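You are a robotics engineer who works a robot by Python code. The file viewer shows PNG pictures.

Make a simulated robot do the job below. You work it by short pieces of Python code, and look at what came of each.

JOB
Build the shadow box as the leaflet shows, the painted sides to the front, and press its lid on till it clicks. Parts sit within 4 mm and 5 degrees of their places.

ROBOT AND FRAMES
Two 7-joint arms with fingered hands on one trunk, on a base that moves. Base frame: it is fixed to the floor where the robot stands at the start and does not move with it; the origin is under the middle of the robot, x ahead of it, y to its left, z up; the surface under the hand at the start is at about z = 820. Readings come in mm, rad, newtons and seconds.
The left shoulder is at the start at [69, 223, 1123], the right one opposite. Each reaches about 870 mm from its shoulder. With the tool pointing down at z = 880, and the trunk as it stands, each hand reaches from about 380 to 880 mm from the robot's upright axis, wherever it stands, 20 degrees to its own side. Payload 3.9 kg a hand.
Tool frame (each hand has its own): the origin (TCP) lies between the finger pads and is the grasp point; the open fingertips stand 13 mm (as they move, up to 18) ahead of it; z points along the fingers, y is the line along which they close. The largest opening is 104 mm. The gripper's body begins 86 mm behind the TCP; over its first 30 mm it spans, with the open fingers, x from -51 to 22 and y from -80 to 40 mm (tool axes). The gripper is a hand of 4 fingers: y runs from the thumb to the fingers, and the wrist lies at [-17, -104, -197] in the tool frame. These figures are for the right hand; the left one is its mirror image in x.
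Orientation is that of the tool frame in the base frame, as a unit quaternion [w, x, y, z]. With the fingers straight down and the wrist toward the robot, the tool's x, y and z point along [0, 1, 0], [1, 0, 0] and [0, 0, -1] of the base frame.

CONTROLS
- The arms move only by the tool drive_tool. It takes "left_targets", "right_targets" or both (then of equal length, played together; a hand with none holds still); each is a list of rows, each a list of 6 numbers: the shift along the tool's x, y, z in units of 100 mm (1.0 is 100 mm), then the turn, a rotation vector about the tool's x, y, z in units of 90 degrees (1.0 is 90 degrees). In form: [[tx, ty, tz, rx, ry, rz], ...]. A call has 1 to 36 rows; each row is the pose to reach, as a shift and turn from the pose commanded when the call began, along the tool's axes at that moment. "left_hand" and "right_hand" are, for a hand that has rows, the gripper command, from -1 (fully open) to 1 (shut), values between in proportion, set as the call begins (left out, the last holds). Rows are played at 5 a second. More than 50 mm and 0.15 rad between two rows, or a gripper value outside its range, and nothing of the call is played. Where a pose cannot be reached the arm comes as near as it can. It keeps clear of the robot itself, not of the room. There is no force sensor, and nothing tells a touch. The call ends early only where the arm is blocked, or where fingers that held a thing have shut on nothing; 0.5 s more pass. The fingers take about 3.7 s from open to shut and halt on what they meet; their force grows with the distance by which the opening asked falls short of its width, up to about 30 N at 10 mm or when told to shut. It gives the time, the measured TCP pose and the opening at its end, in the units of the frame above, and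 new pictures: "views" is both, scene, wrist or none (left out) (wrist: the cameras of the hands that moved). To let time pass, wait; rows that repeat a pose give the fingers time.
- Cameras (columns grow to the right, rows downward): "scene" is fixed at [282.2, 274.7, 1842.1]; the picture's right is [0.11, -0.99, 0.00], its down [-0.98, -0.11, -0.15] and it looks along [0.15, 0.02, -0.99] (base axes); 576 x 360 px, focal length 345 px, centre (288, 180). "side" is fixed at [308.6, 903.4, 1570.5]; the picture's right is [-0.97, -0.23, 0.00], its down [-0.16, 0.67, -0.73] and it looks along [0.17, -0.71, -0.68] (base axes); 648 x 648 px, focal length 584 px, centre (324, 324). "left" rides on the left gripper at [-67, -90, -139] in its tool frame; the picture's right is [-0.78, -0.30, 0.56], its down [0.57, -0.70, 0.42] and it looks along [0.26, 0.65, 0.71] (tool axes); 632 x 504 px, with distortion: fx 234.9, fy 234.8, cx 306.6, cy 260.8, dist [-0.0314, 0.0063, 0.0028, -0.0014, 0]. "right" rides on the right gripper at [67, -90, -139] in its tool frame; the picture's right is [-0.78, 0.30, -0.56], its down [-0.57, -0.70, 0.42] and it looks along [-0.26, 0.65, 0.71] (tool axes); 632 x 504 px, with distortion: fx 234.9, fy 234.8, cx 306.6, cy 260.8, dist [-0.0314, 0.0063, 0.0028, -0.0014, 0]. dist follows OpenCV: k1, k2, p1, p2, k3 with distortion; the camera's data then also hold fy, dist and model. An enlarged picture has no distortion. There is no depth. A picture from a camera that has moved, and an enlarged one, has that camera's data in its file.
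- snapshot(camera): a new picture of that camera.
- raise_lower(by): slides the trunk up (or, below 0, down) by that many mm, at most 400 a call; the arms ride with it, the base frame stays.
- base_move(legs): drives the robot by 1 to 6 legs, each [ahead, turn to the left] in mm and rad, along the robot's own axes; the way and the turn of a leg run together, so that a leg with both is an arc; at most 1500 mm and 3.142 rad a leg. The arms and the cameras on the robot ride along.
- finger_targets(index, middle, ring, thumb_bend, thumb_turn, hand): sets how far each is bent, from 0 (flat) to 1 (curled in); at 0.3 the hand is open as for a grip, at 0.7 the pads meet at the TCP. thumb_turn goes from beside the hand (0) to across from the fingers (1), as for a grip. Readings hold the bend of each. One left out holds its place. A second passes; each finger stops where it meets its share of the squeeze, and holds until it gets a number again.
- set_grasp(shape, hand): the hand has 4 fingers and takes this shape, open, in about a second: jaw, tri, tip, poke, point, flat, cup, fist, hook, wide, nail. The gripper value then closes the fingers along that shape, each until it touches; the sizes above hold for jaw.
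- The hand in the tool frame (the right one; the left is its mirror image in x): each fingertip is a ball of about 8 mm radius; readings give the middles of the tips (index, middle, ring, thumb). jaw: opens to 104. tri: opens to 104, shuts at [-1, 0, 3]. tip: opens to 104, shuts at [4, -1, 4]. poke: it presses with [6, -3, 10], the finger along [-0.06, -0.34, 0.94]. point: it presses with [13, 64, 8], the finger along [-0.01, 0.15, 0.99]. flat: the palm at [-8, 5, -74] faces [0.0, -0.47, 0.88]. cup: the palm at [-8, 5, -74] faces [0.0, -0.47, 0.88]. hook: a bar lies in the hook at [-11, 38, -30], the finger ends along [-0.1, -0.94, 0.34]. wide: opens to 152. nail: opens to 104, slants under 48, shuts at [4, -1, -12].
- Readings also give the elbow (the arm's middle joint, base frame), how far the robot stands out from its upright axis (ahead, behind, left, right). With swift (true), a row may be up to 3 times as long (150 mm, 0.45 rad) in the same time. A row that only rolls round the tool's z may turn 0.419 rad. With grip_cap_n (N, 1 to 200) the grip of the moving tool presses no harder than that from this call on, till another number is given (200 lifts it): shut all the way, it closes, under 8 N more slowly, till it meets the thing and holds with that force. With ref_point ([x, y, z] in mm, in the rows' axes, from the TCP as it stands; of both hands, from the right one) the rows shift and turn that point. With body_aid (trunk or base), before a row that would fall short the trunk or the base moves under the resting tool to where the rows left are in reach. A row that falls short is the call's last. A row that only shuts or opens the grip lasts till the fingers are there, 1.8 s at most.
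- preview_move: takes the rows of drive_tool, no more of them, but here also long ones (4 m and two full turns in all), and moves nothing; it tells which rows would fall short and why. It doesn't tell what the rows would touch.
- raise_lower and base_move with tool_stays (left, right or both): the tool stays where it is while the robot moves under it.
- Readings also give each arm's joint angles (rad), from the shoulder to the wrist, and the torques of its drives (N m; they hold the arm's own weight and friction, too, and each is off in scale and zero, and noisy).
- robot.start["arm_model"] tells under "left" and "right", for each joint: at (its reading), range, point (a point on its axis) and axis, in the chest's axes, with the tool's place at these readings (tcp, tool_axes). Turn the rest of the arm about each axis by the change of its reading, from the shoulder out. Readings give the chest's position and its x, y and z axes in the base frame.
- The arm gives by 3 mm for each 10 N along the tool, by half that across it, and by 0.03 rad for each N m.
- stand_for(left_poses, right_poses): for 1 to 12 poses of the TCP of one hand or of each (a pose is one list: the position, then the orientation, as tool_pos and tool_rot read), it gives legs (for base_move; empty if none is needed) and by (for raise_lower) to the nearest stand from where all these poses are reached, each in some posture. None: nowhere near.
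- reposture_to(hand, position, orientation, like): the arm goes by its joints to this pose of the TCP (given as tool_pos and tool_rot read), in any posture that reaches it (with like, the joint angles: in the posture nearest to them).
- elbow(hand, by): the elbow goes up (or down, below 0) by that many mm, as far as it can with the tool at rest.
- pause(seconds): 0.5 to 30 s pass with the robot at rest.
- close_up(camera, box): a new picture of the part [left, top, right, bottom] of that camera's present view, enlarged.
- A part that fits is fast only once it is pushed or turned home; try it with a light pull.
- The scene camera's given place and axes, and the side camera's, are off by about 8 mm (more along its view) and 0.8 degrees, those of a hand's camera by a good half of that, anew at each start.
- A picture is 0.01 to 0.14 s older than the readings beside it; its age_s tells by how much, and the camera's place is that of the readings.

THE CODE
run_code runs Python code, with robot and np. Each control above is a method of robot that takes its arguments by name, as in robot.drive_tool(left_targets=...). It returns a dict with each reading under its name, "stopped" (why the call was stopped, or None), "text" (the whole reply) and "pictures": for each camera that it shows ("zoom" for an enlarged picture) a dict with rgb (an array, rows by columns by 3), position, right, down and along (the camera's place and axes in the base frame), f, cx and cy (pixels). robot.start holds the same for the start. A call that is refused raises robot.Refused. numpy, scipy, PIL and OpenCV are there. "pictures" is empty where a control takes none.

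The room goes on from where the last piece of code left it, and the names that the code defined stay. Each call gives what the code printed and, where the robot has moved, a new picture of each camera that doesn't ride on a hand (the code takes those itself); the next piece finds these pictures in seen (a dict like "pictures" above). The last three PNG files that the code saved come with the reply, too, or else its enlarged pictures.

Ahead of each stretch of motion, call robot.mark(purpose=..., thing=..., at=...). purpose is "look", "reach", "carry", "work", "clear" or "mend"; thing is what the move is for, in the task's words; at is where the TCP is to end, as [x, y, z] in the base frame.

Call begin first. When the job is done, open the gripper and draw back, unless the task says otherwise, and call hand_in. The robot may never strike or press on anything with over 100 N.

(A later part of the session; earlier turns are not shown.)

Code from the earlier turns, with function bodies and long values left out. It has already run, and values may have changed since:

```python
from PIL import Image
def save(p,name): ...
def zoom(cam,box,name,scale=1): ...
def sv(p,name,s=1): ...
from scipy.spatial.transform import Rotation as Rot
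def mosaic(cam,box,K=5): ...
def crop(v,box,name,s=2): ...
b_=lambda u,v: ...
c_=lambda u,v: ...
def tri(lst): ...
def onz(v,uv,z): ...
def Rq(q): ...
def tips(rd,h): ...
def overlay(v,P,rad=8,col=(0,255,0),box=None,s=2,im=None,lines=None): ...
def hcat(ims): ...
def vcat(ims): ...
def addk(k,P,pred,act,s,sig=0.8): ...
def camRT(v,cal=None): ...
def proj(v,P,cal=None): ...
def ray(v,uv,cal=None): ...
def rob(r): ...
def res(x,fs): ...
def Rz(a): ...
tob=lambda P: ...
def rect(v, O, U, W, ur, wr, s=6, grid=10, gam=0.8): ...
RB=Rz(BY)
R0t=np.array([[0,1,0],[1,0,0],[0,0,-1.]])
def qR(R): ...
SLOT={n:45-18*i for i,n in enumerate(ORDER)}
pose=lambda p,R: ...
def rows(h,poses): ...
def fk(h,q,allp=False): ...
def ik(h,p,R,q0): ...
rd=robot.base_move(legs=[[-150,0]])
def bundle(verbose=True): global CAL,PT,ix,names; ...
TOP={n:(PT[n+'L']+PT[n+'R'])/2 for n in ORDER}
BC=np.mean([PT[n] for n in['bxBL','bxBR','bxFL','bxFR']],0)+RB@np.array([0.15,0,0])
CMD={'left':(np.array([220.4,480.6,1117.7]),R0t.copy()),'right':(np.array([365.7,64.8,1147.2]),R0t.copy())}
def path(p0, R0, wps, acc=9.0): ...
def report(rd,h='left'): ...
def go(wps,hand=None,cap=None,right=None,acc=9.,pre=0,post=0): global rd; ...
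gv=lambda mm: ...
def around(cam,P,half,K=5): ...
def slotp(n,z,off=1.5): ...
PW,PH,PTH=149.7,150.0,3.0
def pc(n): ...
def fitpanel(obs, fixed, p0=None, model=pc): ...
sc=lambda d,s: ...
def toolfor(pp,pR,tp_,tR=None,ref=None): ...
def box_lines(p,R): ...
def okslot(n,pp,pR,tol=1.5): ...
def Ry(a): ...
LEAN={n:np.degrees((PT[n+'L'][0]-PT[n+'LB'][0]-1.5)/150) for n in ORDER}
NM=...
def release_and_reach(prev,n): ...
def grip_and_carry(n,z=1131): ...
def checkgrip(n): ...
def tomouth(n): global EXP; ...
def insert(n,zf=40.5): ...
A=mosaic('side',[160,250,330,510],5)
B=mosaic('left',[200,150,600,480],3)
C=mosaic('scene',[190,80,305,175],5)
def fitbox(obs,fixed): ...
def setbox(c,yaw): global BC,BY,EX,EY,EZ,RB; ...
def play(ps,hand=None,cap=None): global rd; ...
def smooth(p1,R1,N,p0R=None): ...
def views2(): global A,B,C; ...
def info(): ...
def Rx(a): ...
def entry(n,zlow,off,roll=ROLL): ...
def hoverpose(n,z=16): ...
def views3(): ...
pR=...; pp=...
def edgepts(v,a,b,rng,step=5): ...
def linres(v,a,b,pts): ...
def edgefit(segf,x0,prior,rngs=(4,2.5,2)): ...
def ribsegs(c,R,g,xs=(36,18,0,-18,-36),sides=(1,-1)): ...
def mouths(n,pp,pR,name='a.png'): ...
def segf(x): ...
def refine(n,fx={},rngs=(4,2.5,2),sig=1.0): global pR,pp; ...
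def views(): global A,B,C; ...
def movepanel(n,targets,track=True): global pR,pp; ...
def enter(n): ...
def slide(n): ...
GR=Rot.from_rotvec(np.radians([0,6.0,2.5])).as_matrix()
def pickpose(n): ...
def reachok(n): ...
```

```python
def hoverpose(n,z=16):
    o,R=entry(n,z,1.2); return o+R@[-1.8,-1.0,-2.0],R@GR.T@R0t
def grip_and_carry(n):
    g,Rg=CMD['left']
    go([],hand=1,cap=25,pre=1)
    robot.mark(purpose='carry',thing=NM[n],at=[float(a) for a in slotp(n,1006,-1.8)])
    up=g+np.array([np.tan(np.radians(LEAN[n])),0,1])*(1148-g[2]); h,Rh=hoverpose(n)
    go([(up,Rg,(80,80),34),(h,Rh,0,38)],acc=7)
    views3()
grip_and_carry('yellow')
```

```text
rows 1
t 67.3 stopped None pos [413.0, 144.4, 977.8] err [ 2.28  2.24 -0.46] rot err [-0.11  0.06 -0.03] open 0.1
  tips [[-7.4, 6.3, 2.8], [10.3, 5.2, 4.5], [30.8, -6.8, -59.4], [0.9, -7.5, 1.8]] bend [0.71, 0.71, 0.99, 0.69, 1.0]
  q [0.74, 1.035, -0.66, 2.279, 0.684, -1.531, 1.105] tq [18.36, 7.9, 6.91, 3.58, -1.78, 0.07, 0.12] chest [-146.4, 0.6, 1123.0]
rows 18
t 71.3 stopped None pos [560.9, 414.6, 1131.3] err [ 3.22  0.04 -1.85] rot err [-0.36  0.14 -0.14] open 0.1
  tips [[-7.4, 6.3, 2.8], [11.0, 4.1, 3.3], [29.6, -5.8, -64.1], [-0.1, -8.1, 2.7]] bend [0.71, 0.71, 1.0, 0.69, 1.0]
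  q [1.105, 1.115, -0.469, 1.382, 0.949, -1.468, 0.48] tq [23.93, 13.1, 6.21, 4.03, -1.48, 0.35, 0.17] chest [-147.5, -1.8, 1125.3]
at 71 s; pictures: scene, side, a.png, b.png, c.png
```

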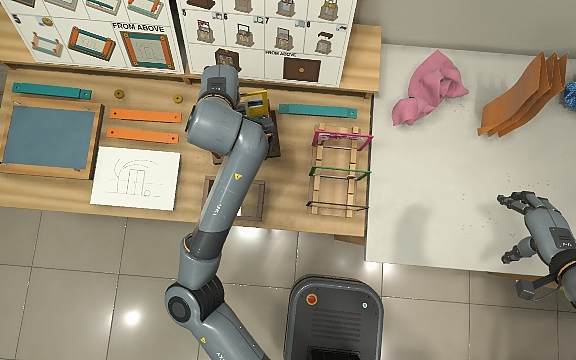

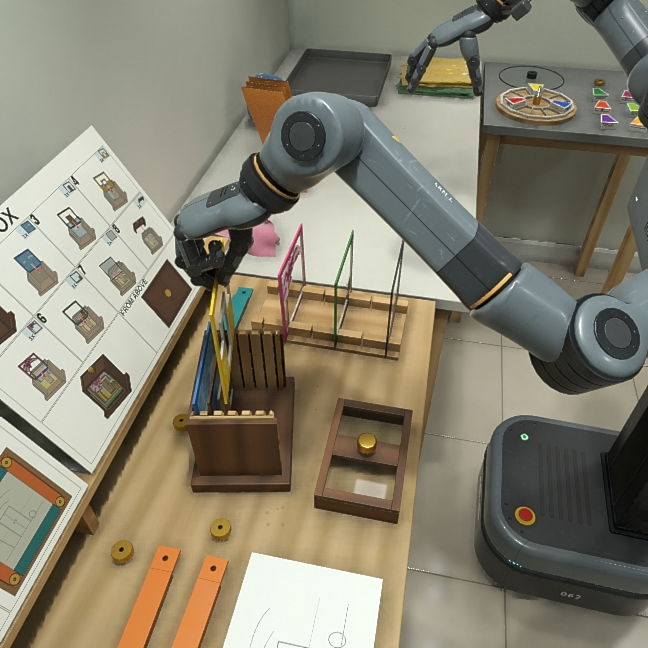

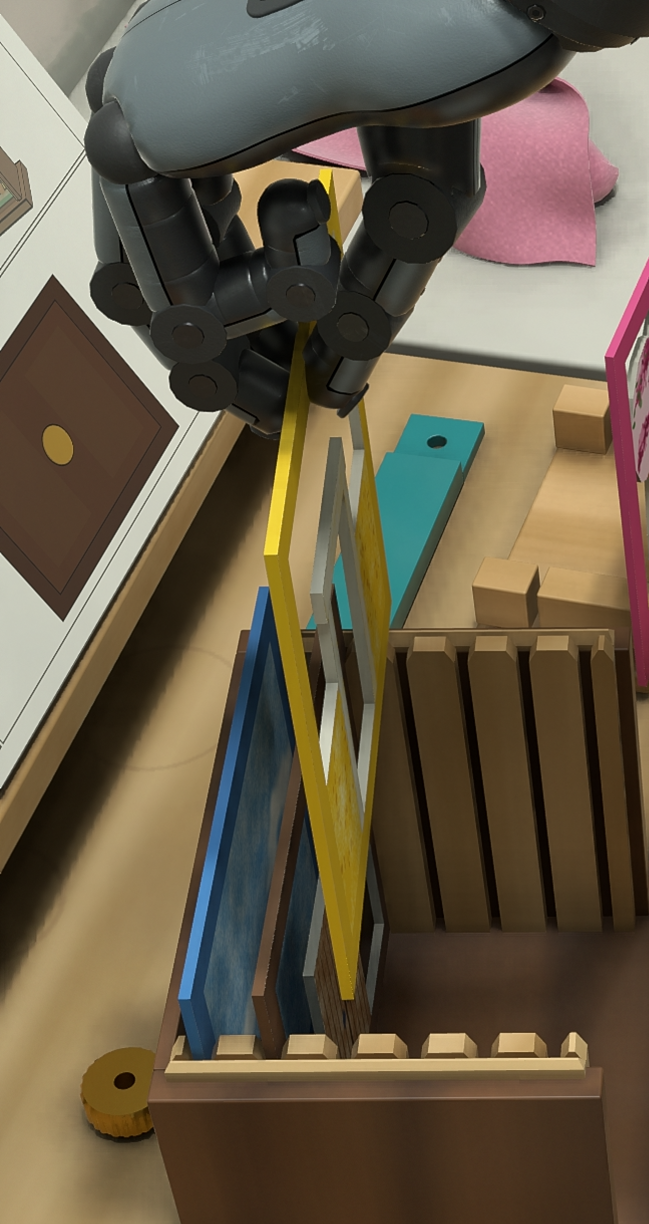

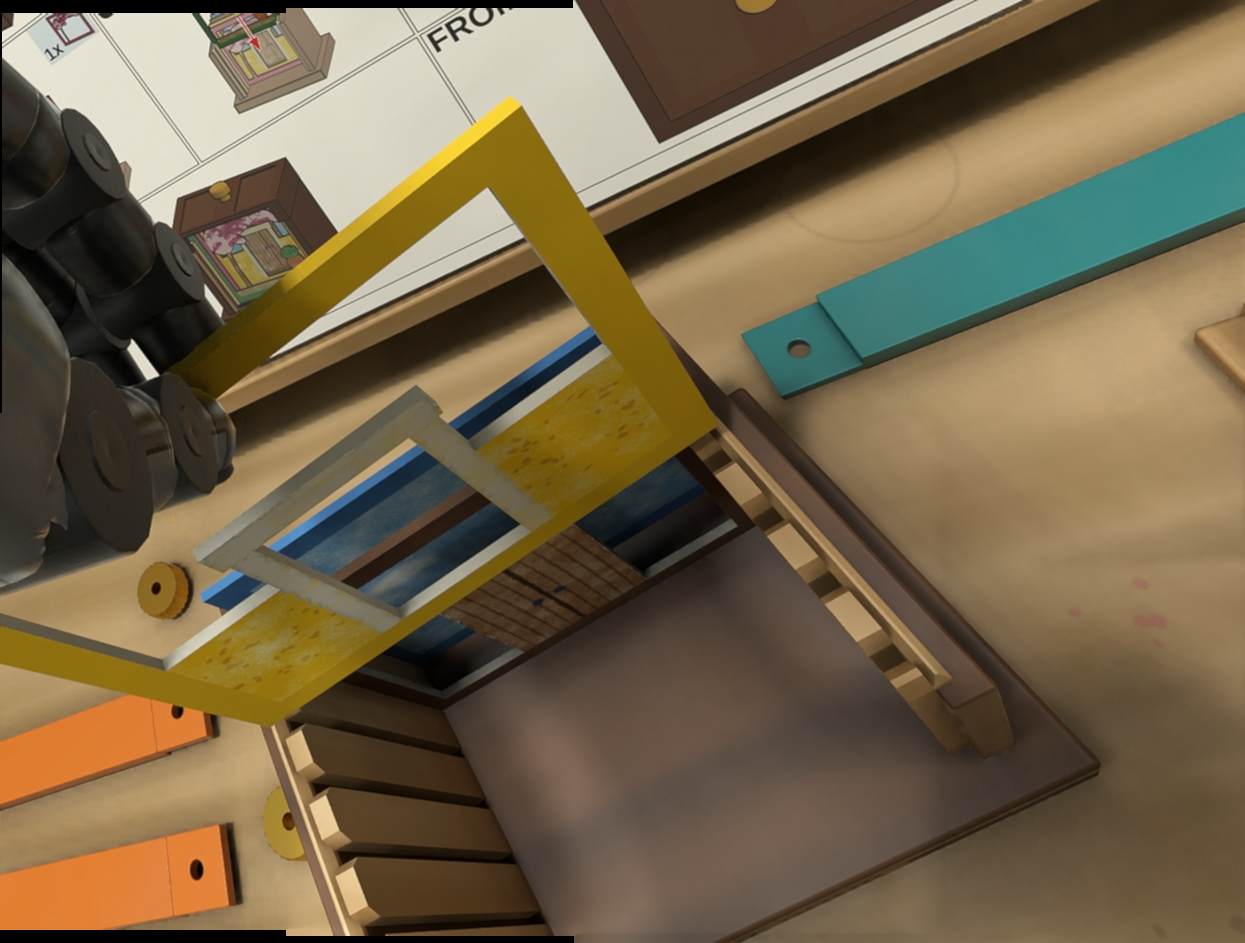

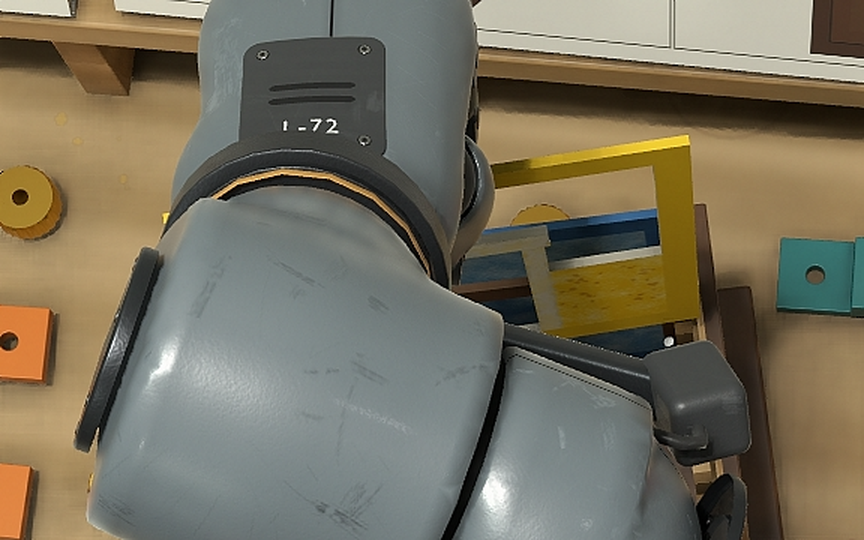

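```python
fx=dict(tealL=(799,349),lfBL=(659,143),nutC=(156,588),or1=(177,712),or2=(196,870),bxFR=(997,688),baFR=(1099,763))
pp,pR=fitpanel([(A,dict(TLb=(264,555),TLf=(279,556),BLf=(355,999),BLb=(342,999),TRb=(320,170),TRf=(332,170))),(B,dict(TRf=(522,108),TRb=(511,95),BRf=(720,424),BLf=(270,726))),(C,sc(dict(TRf=(691,144),TRb=(689,135),BRf=(700,317)),1.5))],fx)
refine('yellow',fx)
movepanel('yellow',smooth(*entry('yellow',7.5,1.2),4,(pp,pR)))
```

```text
res [ 0.55  0.15 -0.65 -1.28 -0.76  0.72  0.33  1.16  0.72  0.04  0.48 -0.28  0.16 -2.04 -0.37  0.78 -0.13  0.12  1.36  0.08 -0.26 -0.23 -0.06 -0.83
  0.17 -0.08 -0.84 -1.59  0.61  0.18 -0.26  0.31 -0.4  -1.57  0.23  0.42 -0.96  0.92  0.9   0.1 ] adj [-0.73  0.72  0.79] [-0.06  0.09  0.01]
rot in box frame [ 1.64 -0.25  2.38] origin [  8.14  -8.24 169.2 ]
bottom L [ 5.59 70.81 21.4 ] bottom R [ 11.81 -78.7   17.13]
origin in tool [-1.77  1.25 -2.09] rot vs tool [-0.73  5.79  4.93]
edge medians [ 0.04 -0.5   0.01 -0.45 -0.01 -0.02 -1.01  0.02 -0.    0.05 -0.    0.03   nan  0.01] adj [-0.52  0.95  0.67]
REFINED euler zyx [ 2.36 -0.22  1.64] bottom L [ 5.7  70.9  21.37] bottom R [ 11.88 -78.62  17.09]
origin in tool [-1.69  1.49 -2.02] rot vs tool [-0.73  5.85  4.91]
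t 72.5 stopped None pos [559.4, 418.2, 1122.3] err [ 1.74  0.73 -2.34] rot err [-0.14 -0.04 -0.17] open 0.1
  tips [[-7.4, 6.3, 2.8], [10.9, 4.4, 2.9], [30.3, -5.3, -63.7], [-0.1, -8.1, 2.7]] bend [0.71, 0.71, 1.0, 0.69, 1.0]
  q [1.082, 1.121, -0.464, 1.386, 0.962, -1.442, 0.433] tq [24.63, 13.3, 5.95, 3.74, -1.44, 0.33, 0.12] chest [-147.6, -1.8, 1125.3]
edge medians [ 0.25 -0.5   0.01 -0.25  0.24 -0.02 -0.5  -0.   -0.    0.01 -0.    0.25   nan -0.01] adj [-0.39  0.06  1.43]
REFINED euler zyx [ 0.36 -0.41  2.86] bottom L [ 9.93 77.7  13.87] bottom R [ 10.91 -71.81   6.39]
origin in tool [-0.84  1.75 -1.26] rot vs tool [-0.33  5.47  5.27]
at 72 s; pictures: scene, side, a.png, b.png
```

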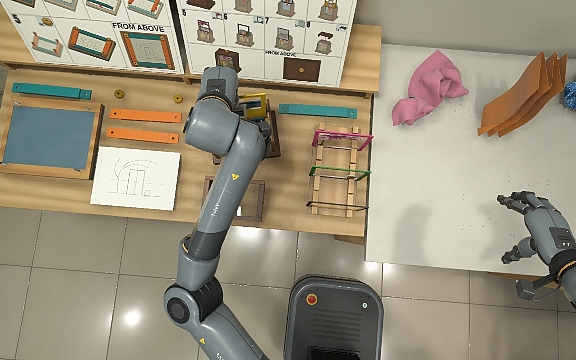

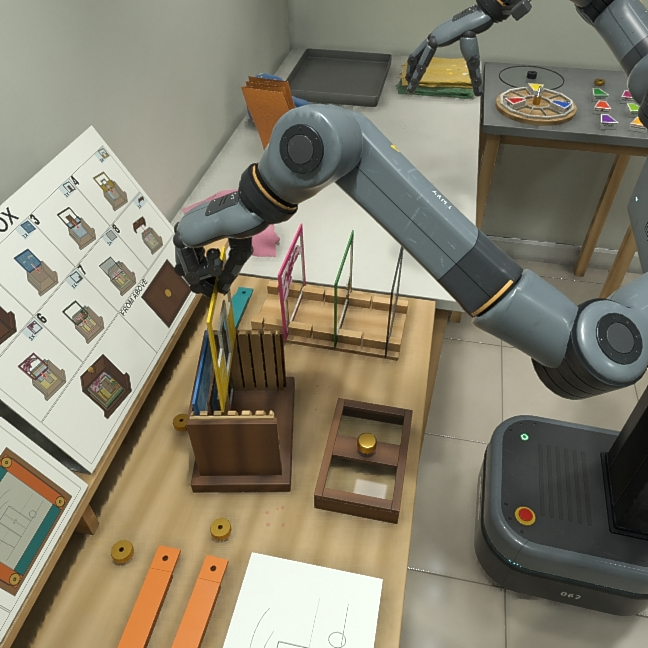

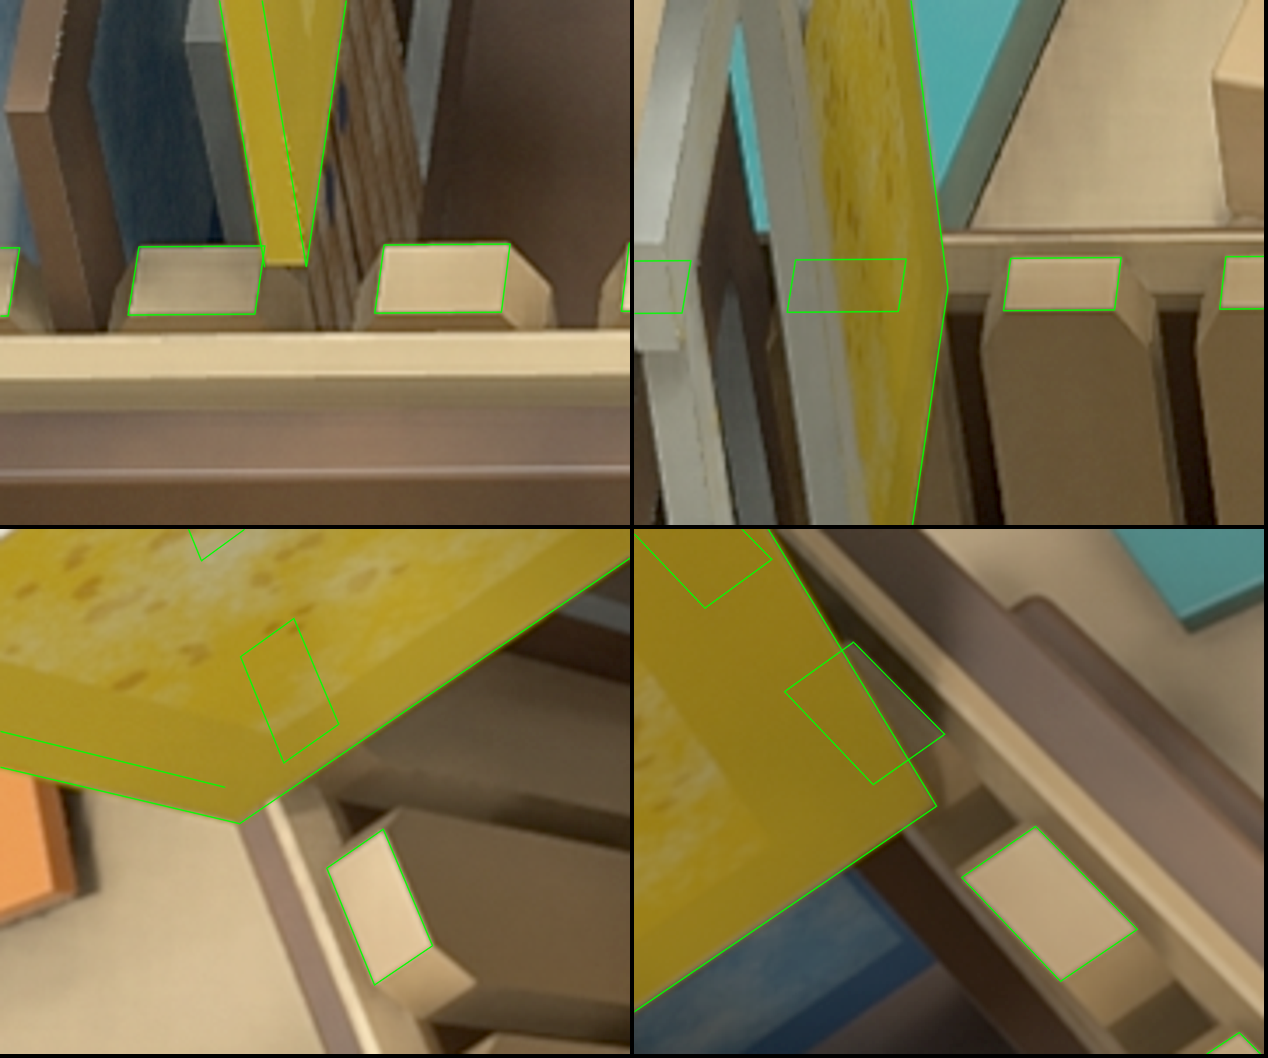

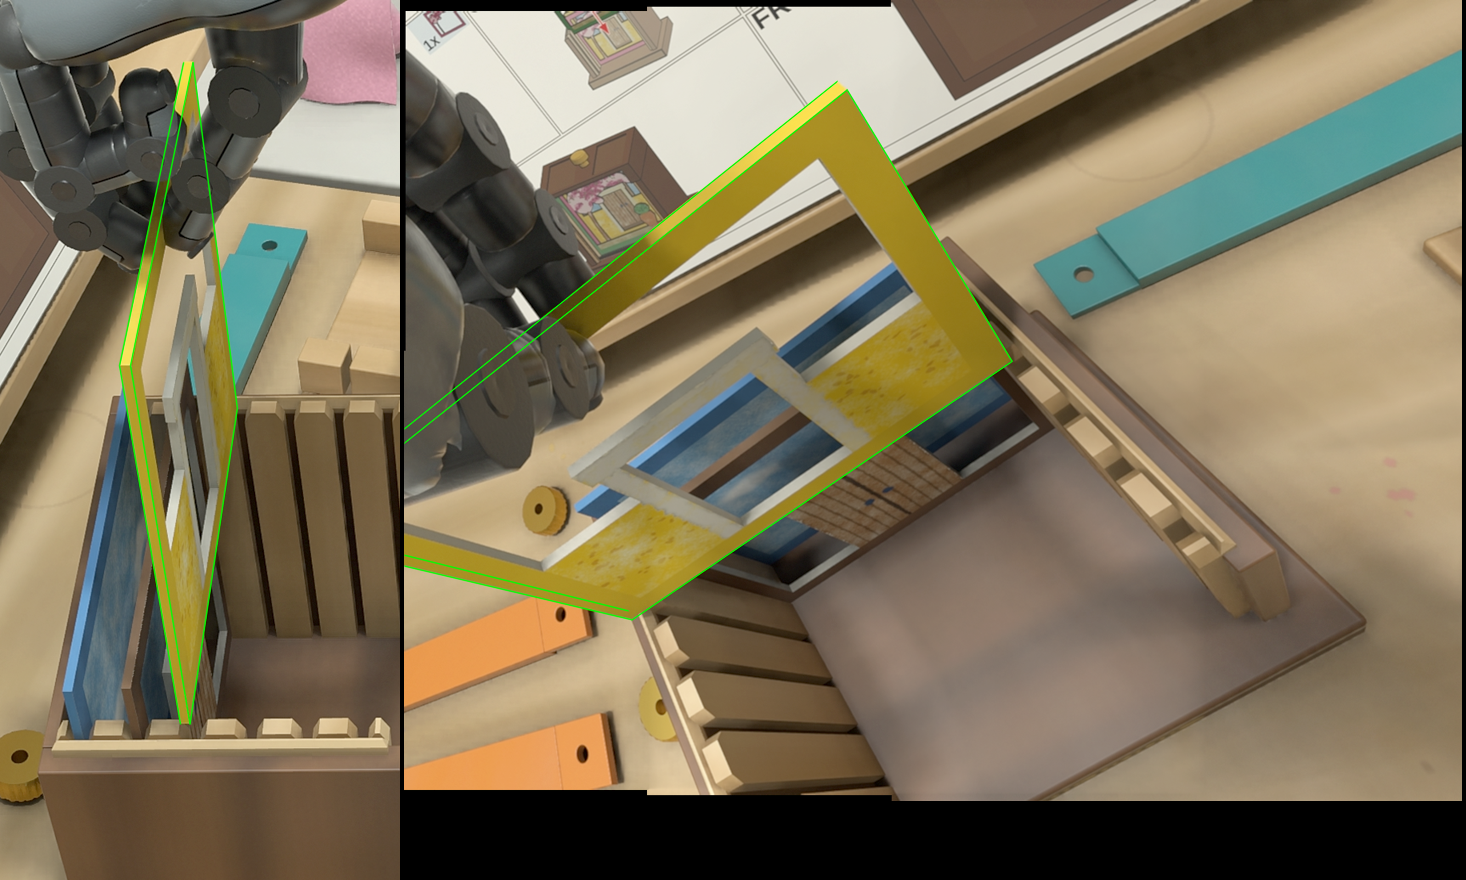

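```python
def corners(): return tob(pp+pR@[0,PW/2,-PH]),tob(pp+pR@[0,-PW/2,-PH])
def enter(n):
    movepanel(n,[entry(n,*a) for a in[(6,1.2),(3.5,1.0),(0.5,0.7),(-1.5,0.2)]])
    L,R=corners()
    if abs(L[0]-SLOT[n])>1.6 or R[2]>0.5 or L[1]>77.3: print('CHECK'); return False
    movepanel(n,[entry(n,*a) for a in[(-3.5,-0.8),(-6.5,-0.8),(-10,-0.5,2.3),(-12,-0.3,2.0)]])
    L,R=corners(); return L[2]<-4.5 and R[2]<-9
print(enter('yellow'))
```

```text
t 73.5 stopped None pos [559.3, 416.3, 1114.8] err [ 1.59  0.73 -1.52] rot err [-0.19 -0.05 -0.23] open 0.1
  tips [[-7.4, 6.3, 2.8], [10.9, 4.4, 2.9], [30.3, -5.3, -63.7], [-0.1, -8.1, 2.7]] bend [0.71, 0.71, 1.0, 0.69, 1.0]
  q [1.066, 1.119, -0.459, 1.388, 0.97, -1.436, 0.429] tq [24.61, 12.47, 6.14, 4.39, -1.41, 0.36, 0.11] chest [-147.6, -1.7, 1125.3]
edge medians [ 0.01 -1.48 -0.24 -0.68 -0.01 -0.24   nan -0.02  0.   -0.01 -0.    0.26   nan  0.75] adj [-0.52  0.11  0.95]
REFINED euler zyx [-0.04  0.13  2.69] bottom L [ 8.96 75.4   5.65] bottom R [  8.85 -74.13  -1.37]
origin in tool [-0.79  2.   -1.59] rot vs tool [-0.15  5.61  5.21]
t 74.8 stopped None pos [559.1, 417.3, 1103.8] err [ 1.8   1.   -1.05] rot err [-0.11  0.28 -0.45] open 0.1
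  tips [[-7.4, 6.3, 2.8], [10.9, 4.4, 2.9], [30.3, -5.3, -63.7], [-0.1, -8.1, 2.7]] bend [0.71, 0.71, 1.0, 0.69, 1.0]
  q [1.031, 1.121, -0.449, 1.407, 0.972, -1.417, 0.44] tq [25.07, 12.78, 6.01, 3.5, -1.45, 0.31, 0.07] chest [-147.7, -1.6, 1125.3]
edge medians [ 0.01 -0.49  0.    0.02  0.25  0.    0.02 -0.23  0.    0.01 -0.    0.28   nan  0.5 ] adj [-0.91  2.52 -0.19]
REFINED euler zyx [ 0.04 -0.09  2.03] bottom L [ 8.54 75.22 -6.73] bottom R [  8.67 -74.39 -12.03]
origin in tool [-0.17  1.32 -1.63] rot vs tool [-0.11  5.52  5.26]
True
at 75 s; pictures: scene, side, a.png, b.png
```

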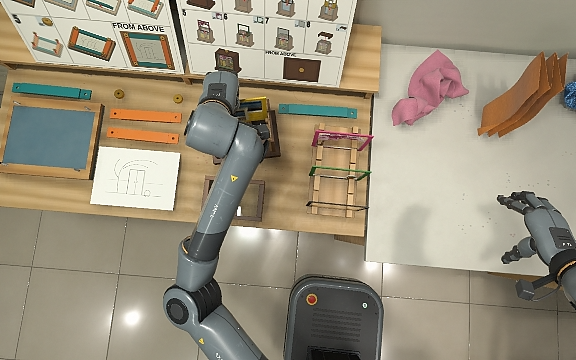

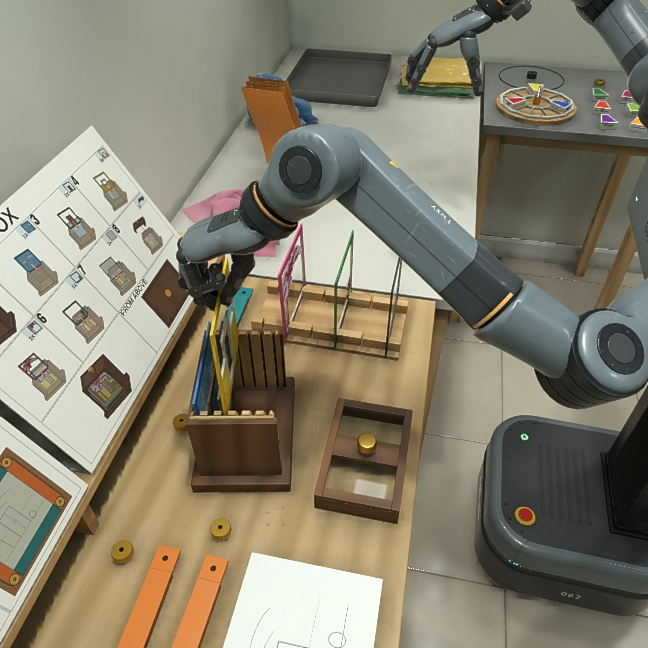

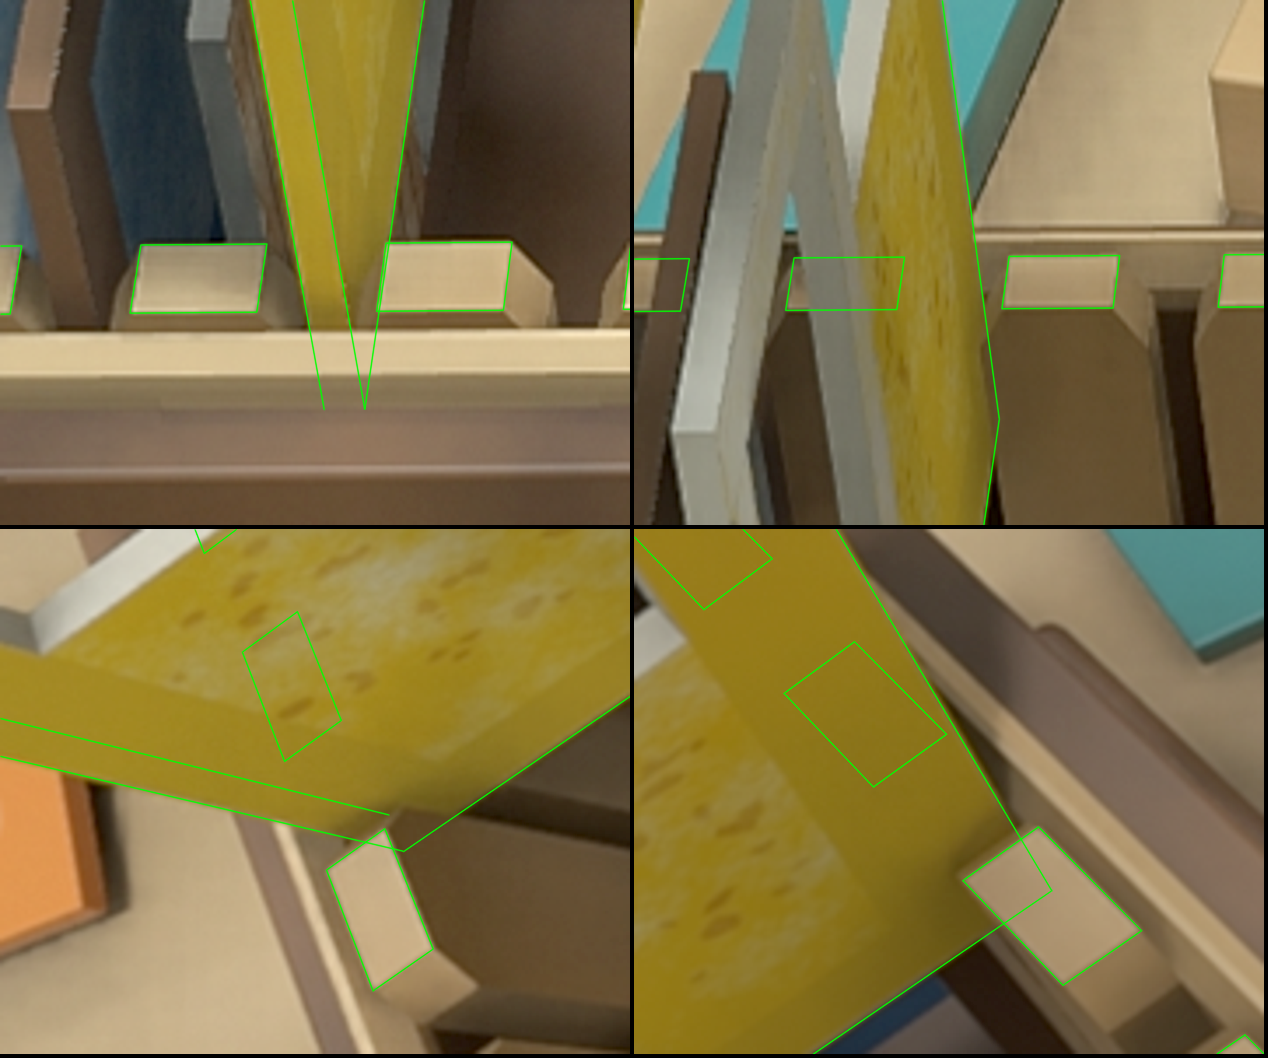

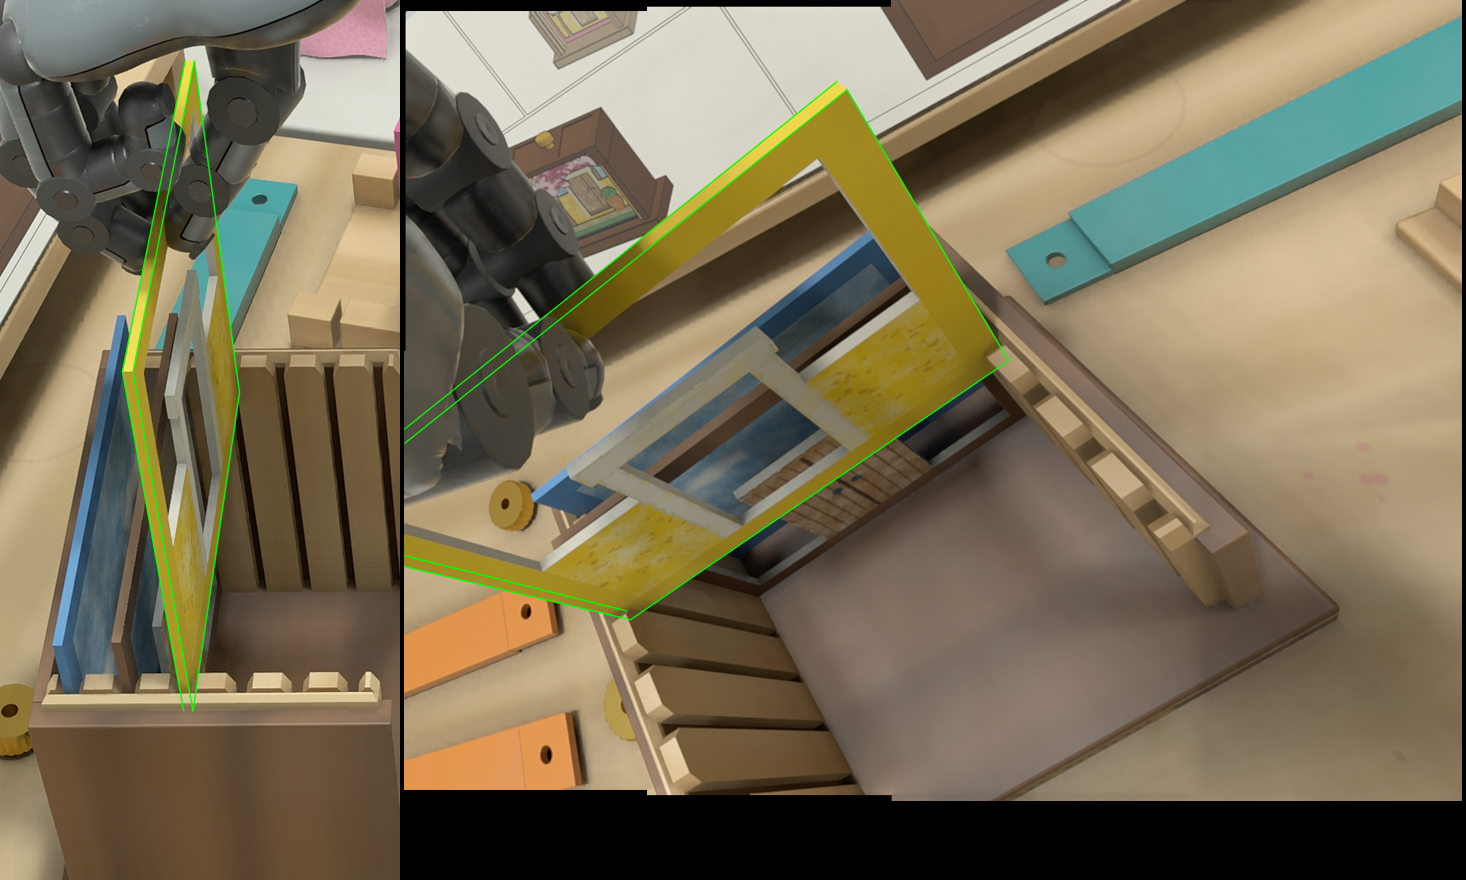

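```python
def gripsame(t0): 
    d=np.abs(np.array(rd['left_fingertips'])-np.array(t0))[[0,1,3]].max(); print('tip change',d); return d<2.6
t0=rd['left_fingertips']
slide('yellow'); Image.open('b.png').save('c.png')
GR=Rot.from_rotvec(np.radians([0,5.8,4.0])).as_matrix()
if gripsame(t0) and reachok('pink'):
    release_and_reach('yellow','pink'); checkgrip('pink')
```

```text
t 77.3 stopped None pos [558.7, 420.2, 1004.6] err [ 1.93 -0.95 -1.25] rot err [-0.01 -0.13 -0.35] open 0.1
  tips [[-7.4, 6.3, 2.8], [10.9, 4.4, 2.9], [30.3, -5.3, -63.7], [-0.1, -8.1, 2.7]] bend [0.71, 0.71, 1.0, 0.69, 1.0]
  q [0.801, 1.133, -0.442, 1.494, 0.944, -1.229, 0.51] tq [22.78, 14.91, 6.93, 4.36, -1.39, 0.28, 0.14] chest [-146.1, 0.2, 1123.2]
tip change 0.0
pink every row is in reach
rows 1
t 78.8 stopped None pos [558.6, 420.2, 1004.7] err [ 1.83 -0.95 -1.15] rot err [-0.01 -0.13 -0.35] open 17.3
  tips [[-8.1, 15.2, 3.1], [11.6, 14.8, 3.8], [29.8, -7.5, -55.0], [0.4, -17.3, 3.7]] bend [0.65, 0.64, 0.95, 0.63, 1.0]
  q [0.801, 1.131, -0.443, 1.494, 0.942, -1.229, 0.51] tq [22.8, 15.57, 6.46, 3.75, -1.44, 0.31, 0.12] chest [-146.4, 0.2, 1123.2]
rows 16
t 82.5 stopped None pos [549.4, 144.0, 978.5] err [0.62 0.71 0.24] rot err [-0.06 -0.05 -0.15] open 16.4
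  tips [[-8.1, 16.0, 3.2], [11.6, 14.8, 3.8], [30.2, -7.0, -54.2], [0.4, -17.3, 3.7]] bend [0.63, 0.64, 0.95, 0.63, 1.0]
  q [0.979, 0.799, -0.73, 1.696, 0.721, -1.365, 0.829] tq [25.61, 7.24, 6.68, 4.3, -1.49, 0.21, 0.07] chest [-146.3, 0.2, 1122.9]
at 83 s; pictures: scene, side, c.png, a.png, b.png
```

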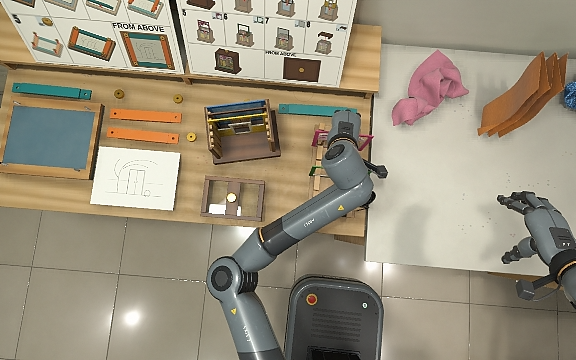

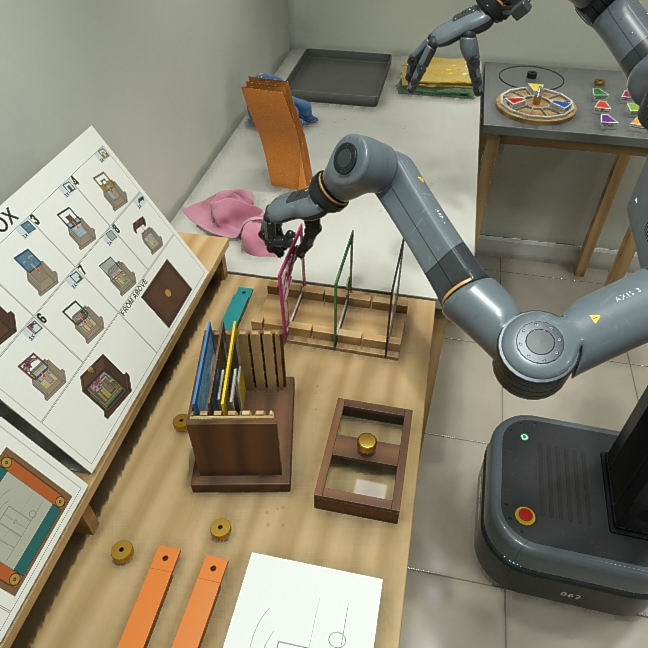

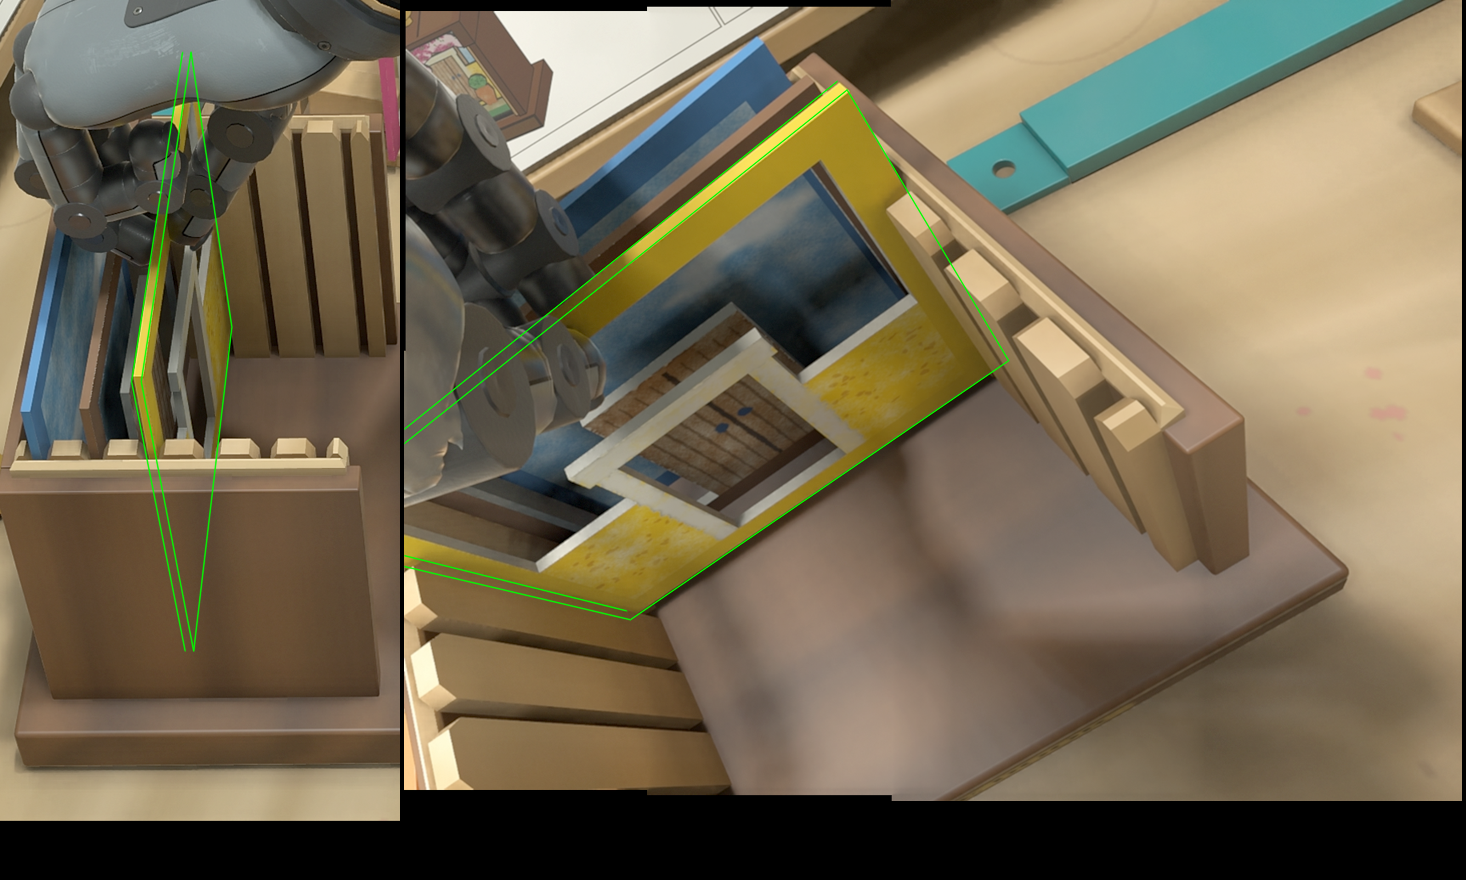

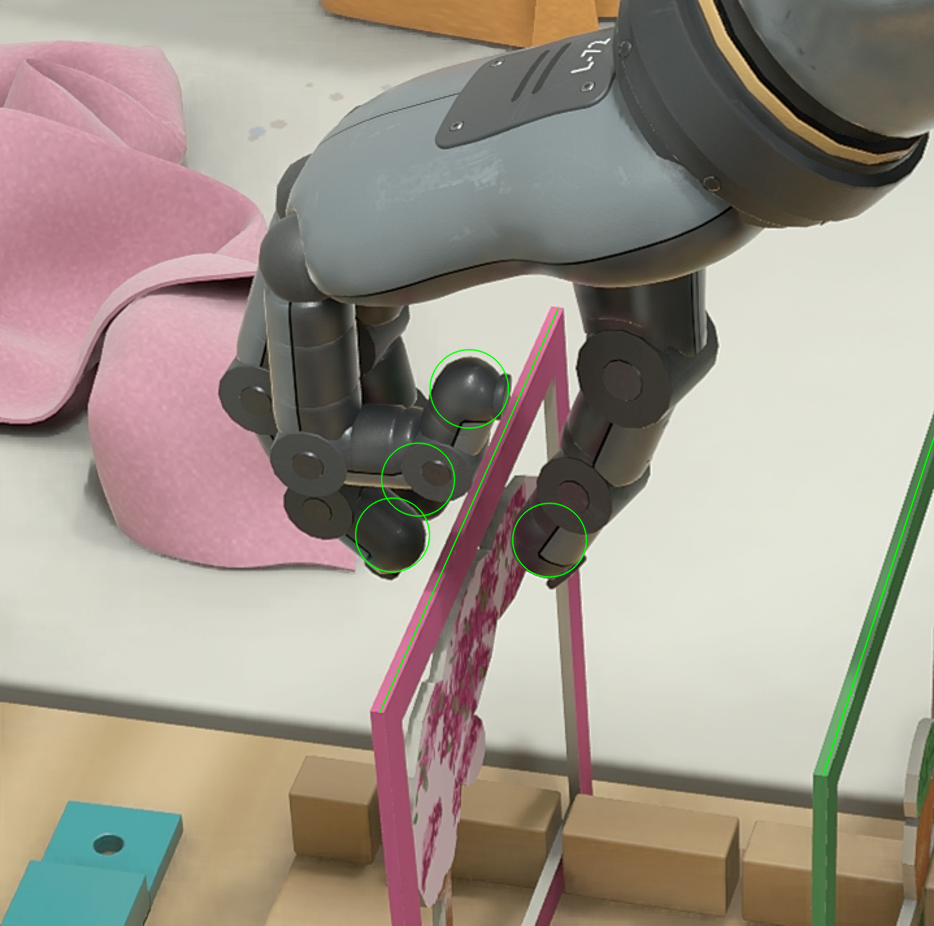

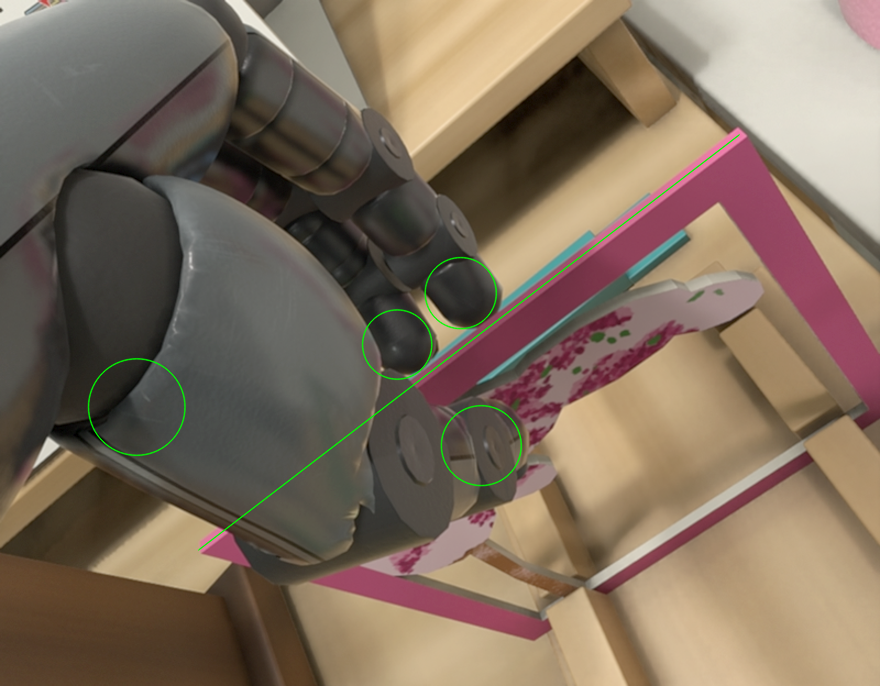

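```python
def hoverpose(n,z=16):
    o,R=entry(n,z,1.2); return o+R@[-1.8,0.5,-2.0],R@Rx(0.5)@GR.T@R0t
grip_and_carry('pink')
```

```text
rows 1
t 84.2 stopped None pos [549.6, 143.8, 978.6] err [0.82 0.51 0.34] rot err [-0.06 -0.05 -0.23] open 0.4
  tips [[-7.2, 5.6, 3.1], [11.1, 5.5, 3.4], [29.6, -6.9, -59.6], [-0.8, -8.1, 1.6]] bend [0.71, 0.71, 0.99, 0.69, 1.0]
  q [0.979, 0.798, -0.73, 1.695, 0.721, -1.365, 0.829] tq [25.14, 8.24, 6.84, 4.42, -1.6, 0.2, 0.1] chest [-146.2, 0.1, 1122.9]
rows 17
t 88.1 stopped None pos [541.3, 412.5, 1131.1] err [ 1.47  0.73 -2.11] rot err [-0.16  0.02 -0.15] open 0.0
  tips [[-6.8, 6.5, 4.0], [11.1, 5.5, 3.4], [29.9, -3.8, -65.3], [-0.8, -8.1, 1.6]] bend [0.7, 0.71, 1.0, 0.69, 1.0]
  q [1.054, 1.164, -0.435, 1.475, 0.984, -1.489, 0.485] tq [23.23, 12.96, 6.01, 3.37, -1.4, 0.35, 0.09] chest [-146.2, 0.2, 1123.3]
at 88 s; pictures: scene, side, a.png, b.png, c.png
```

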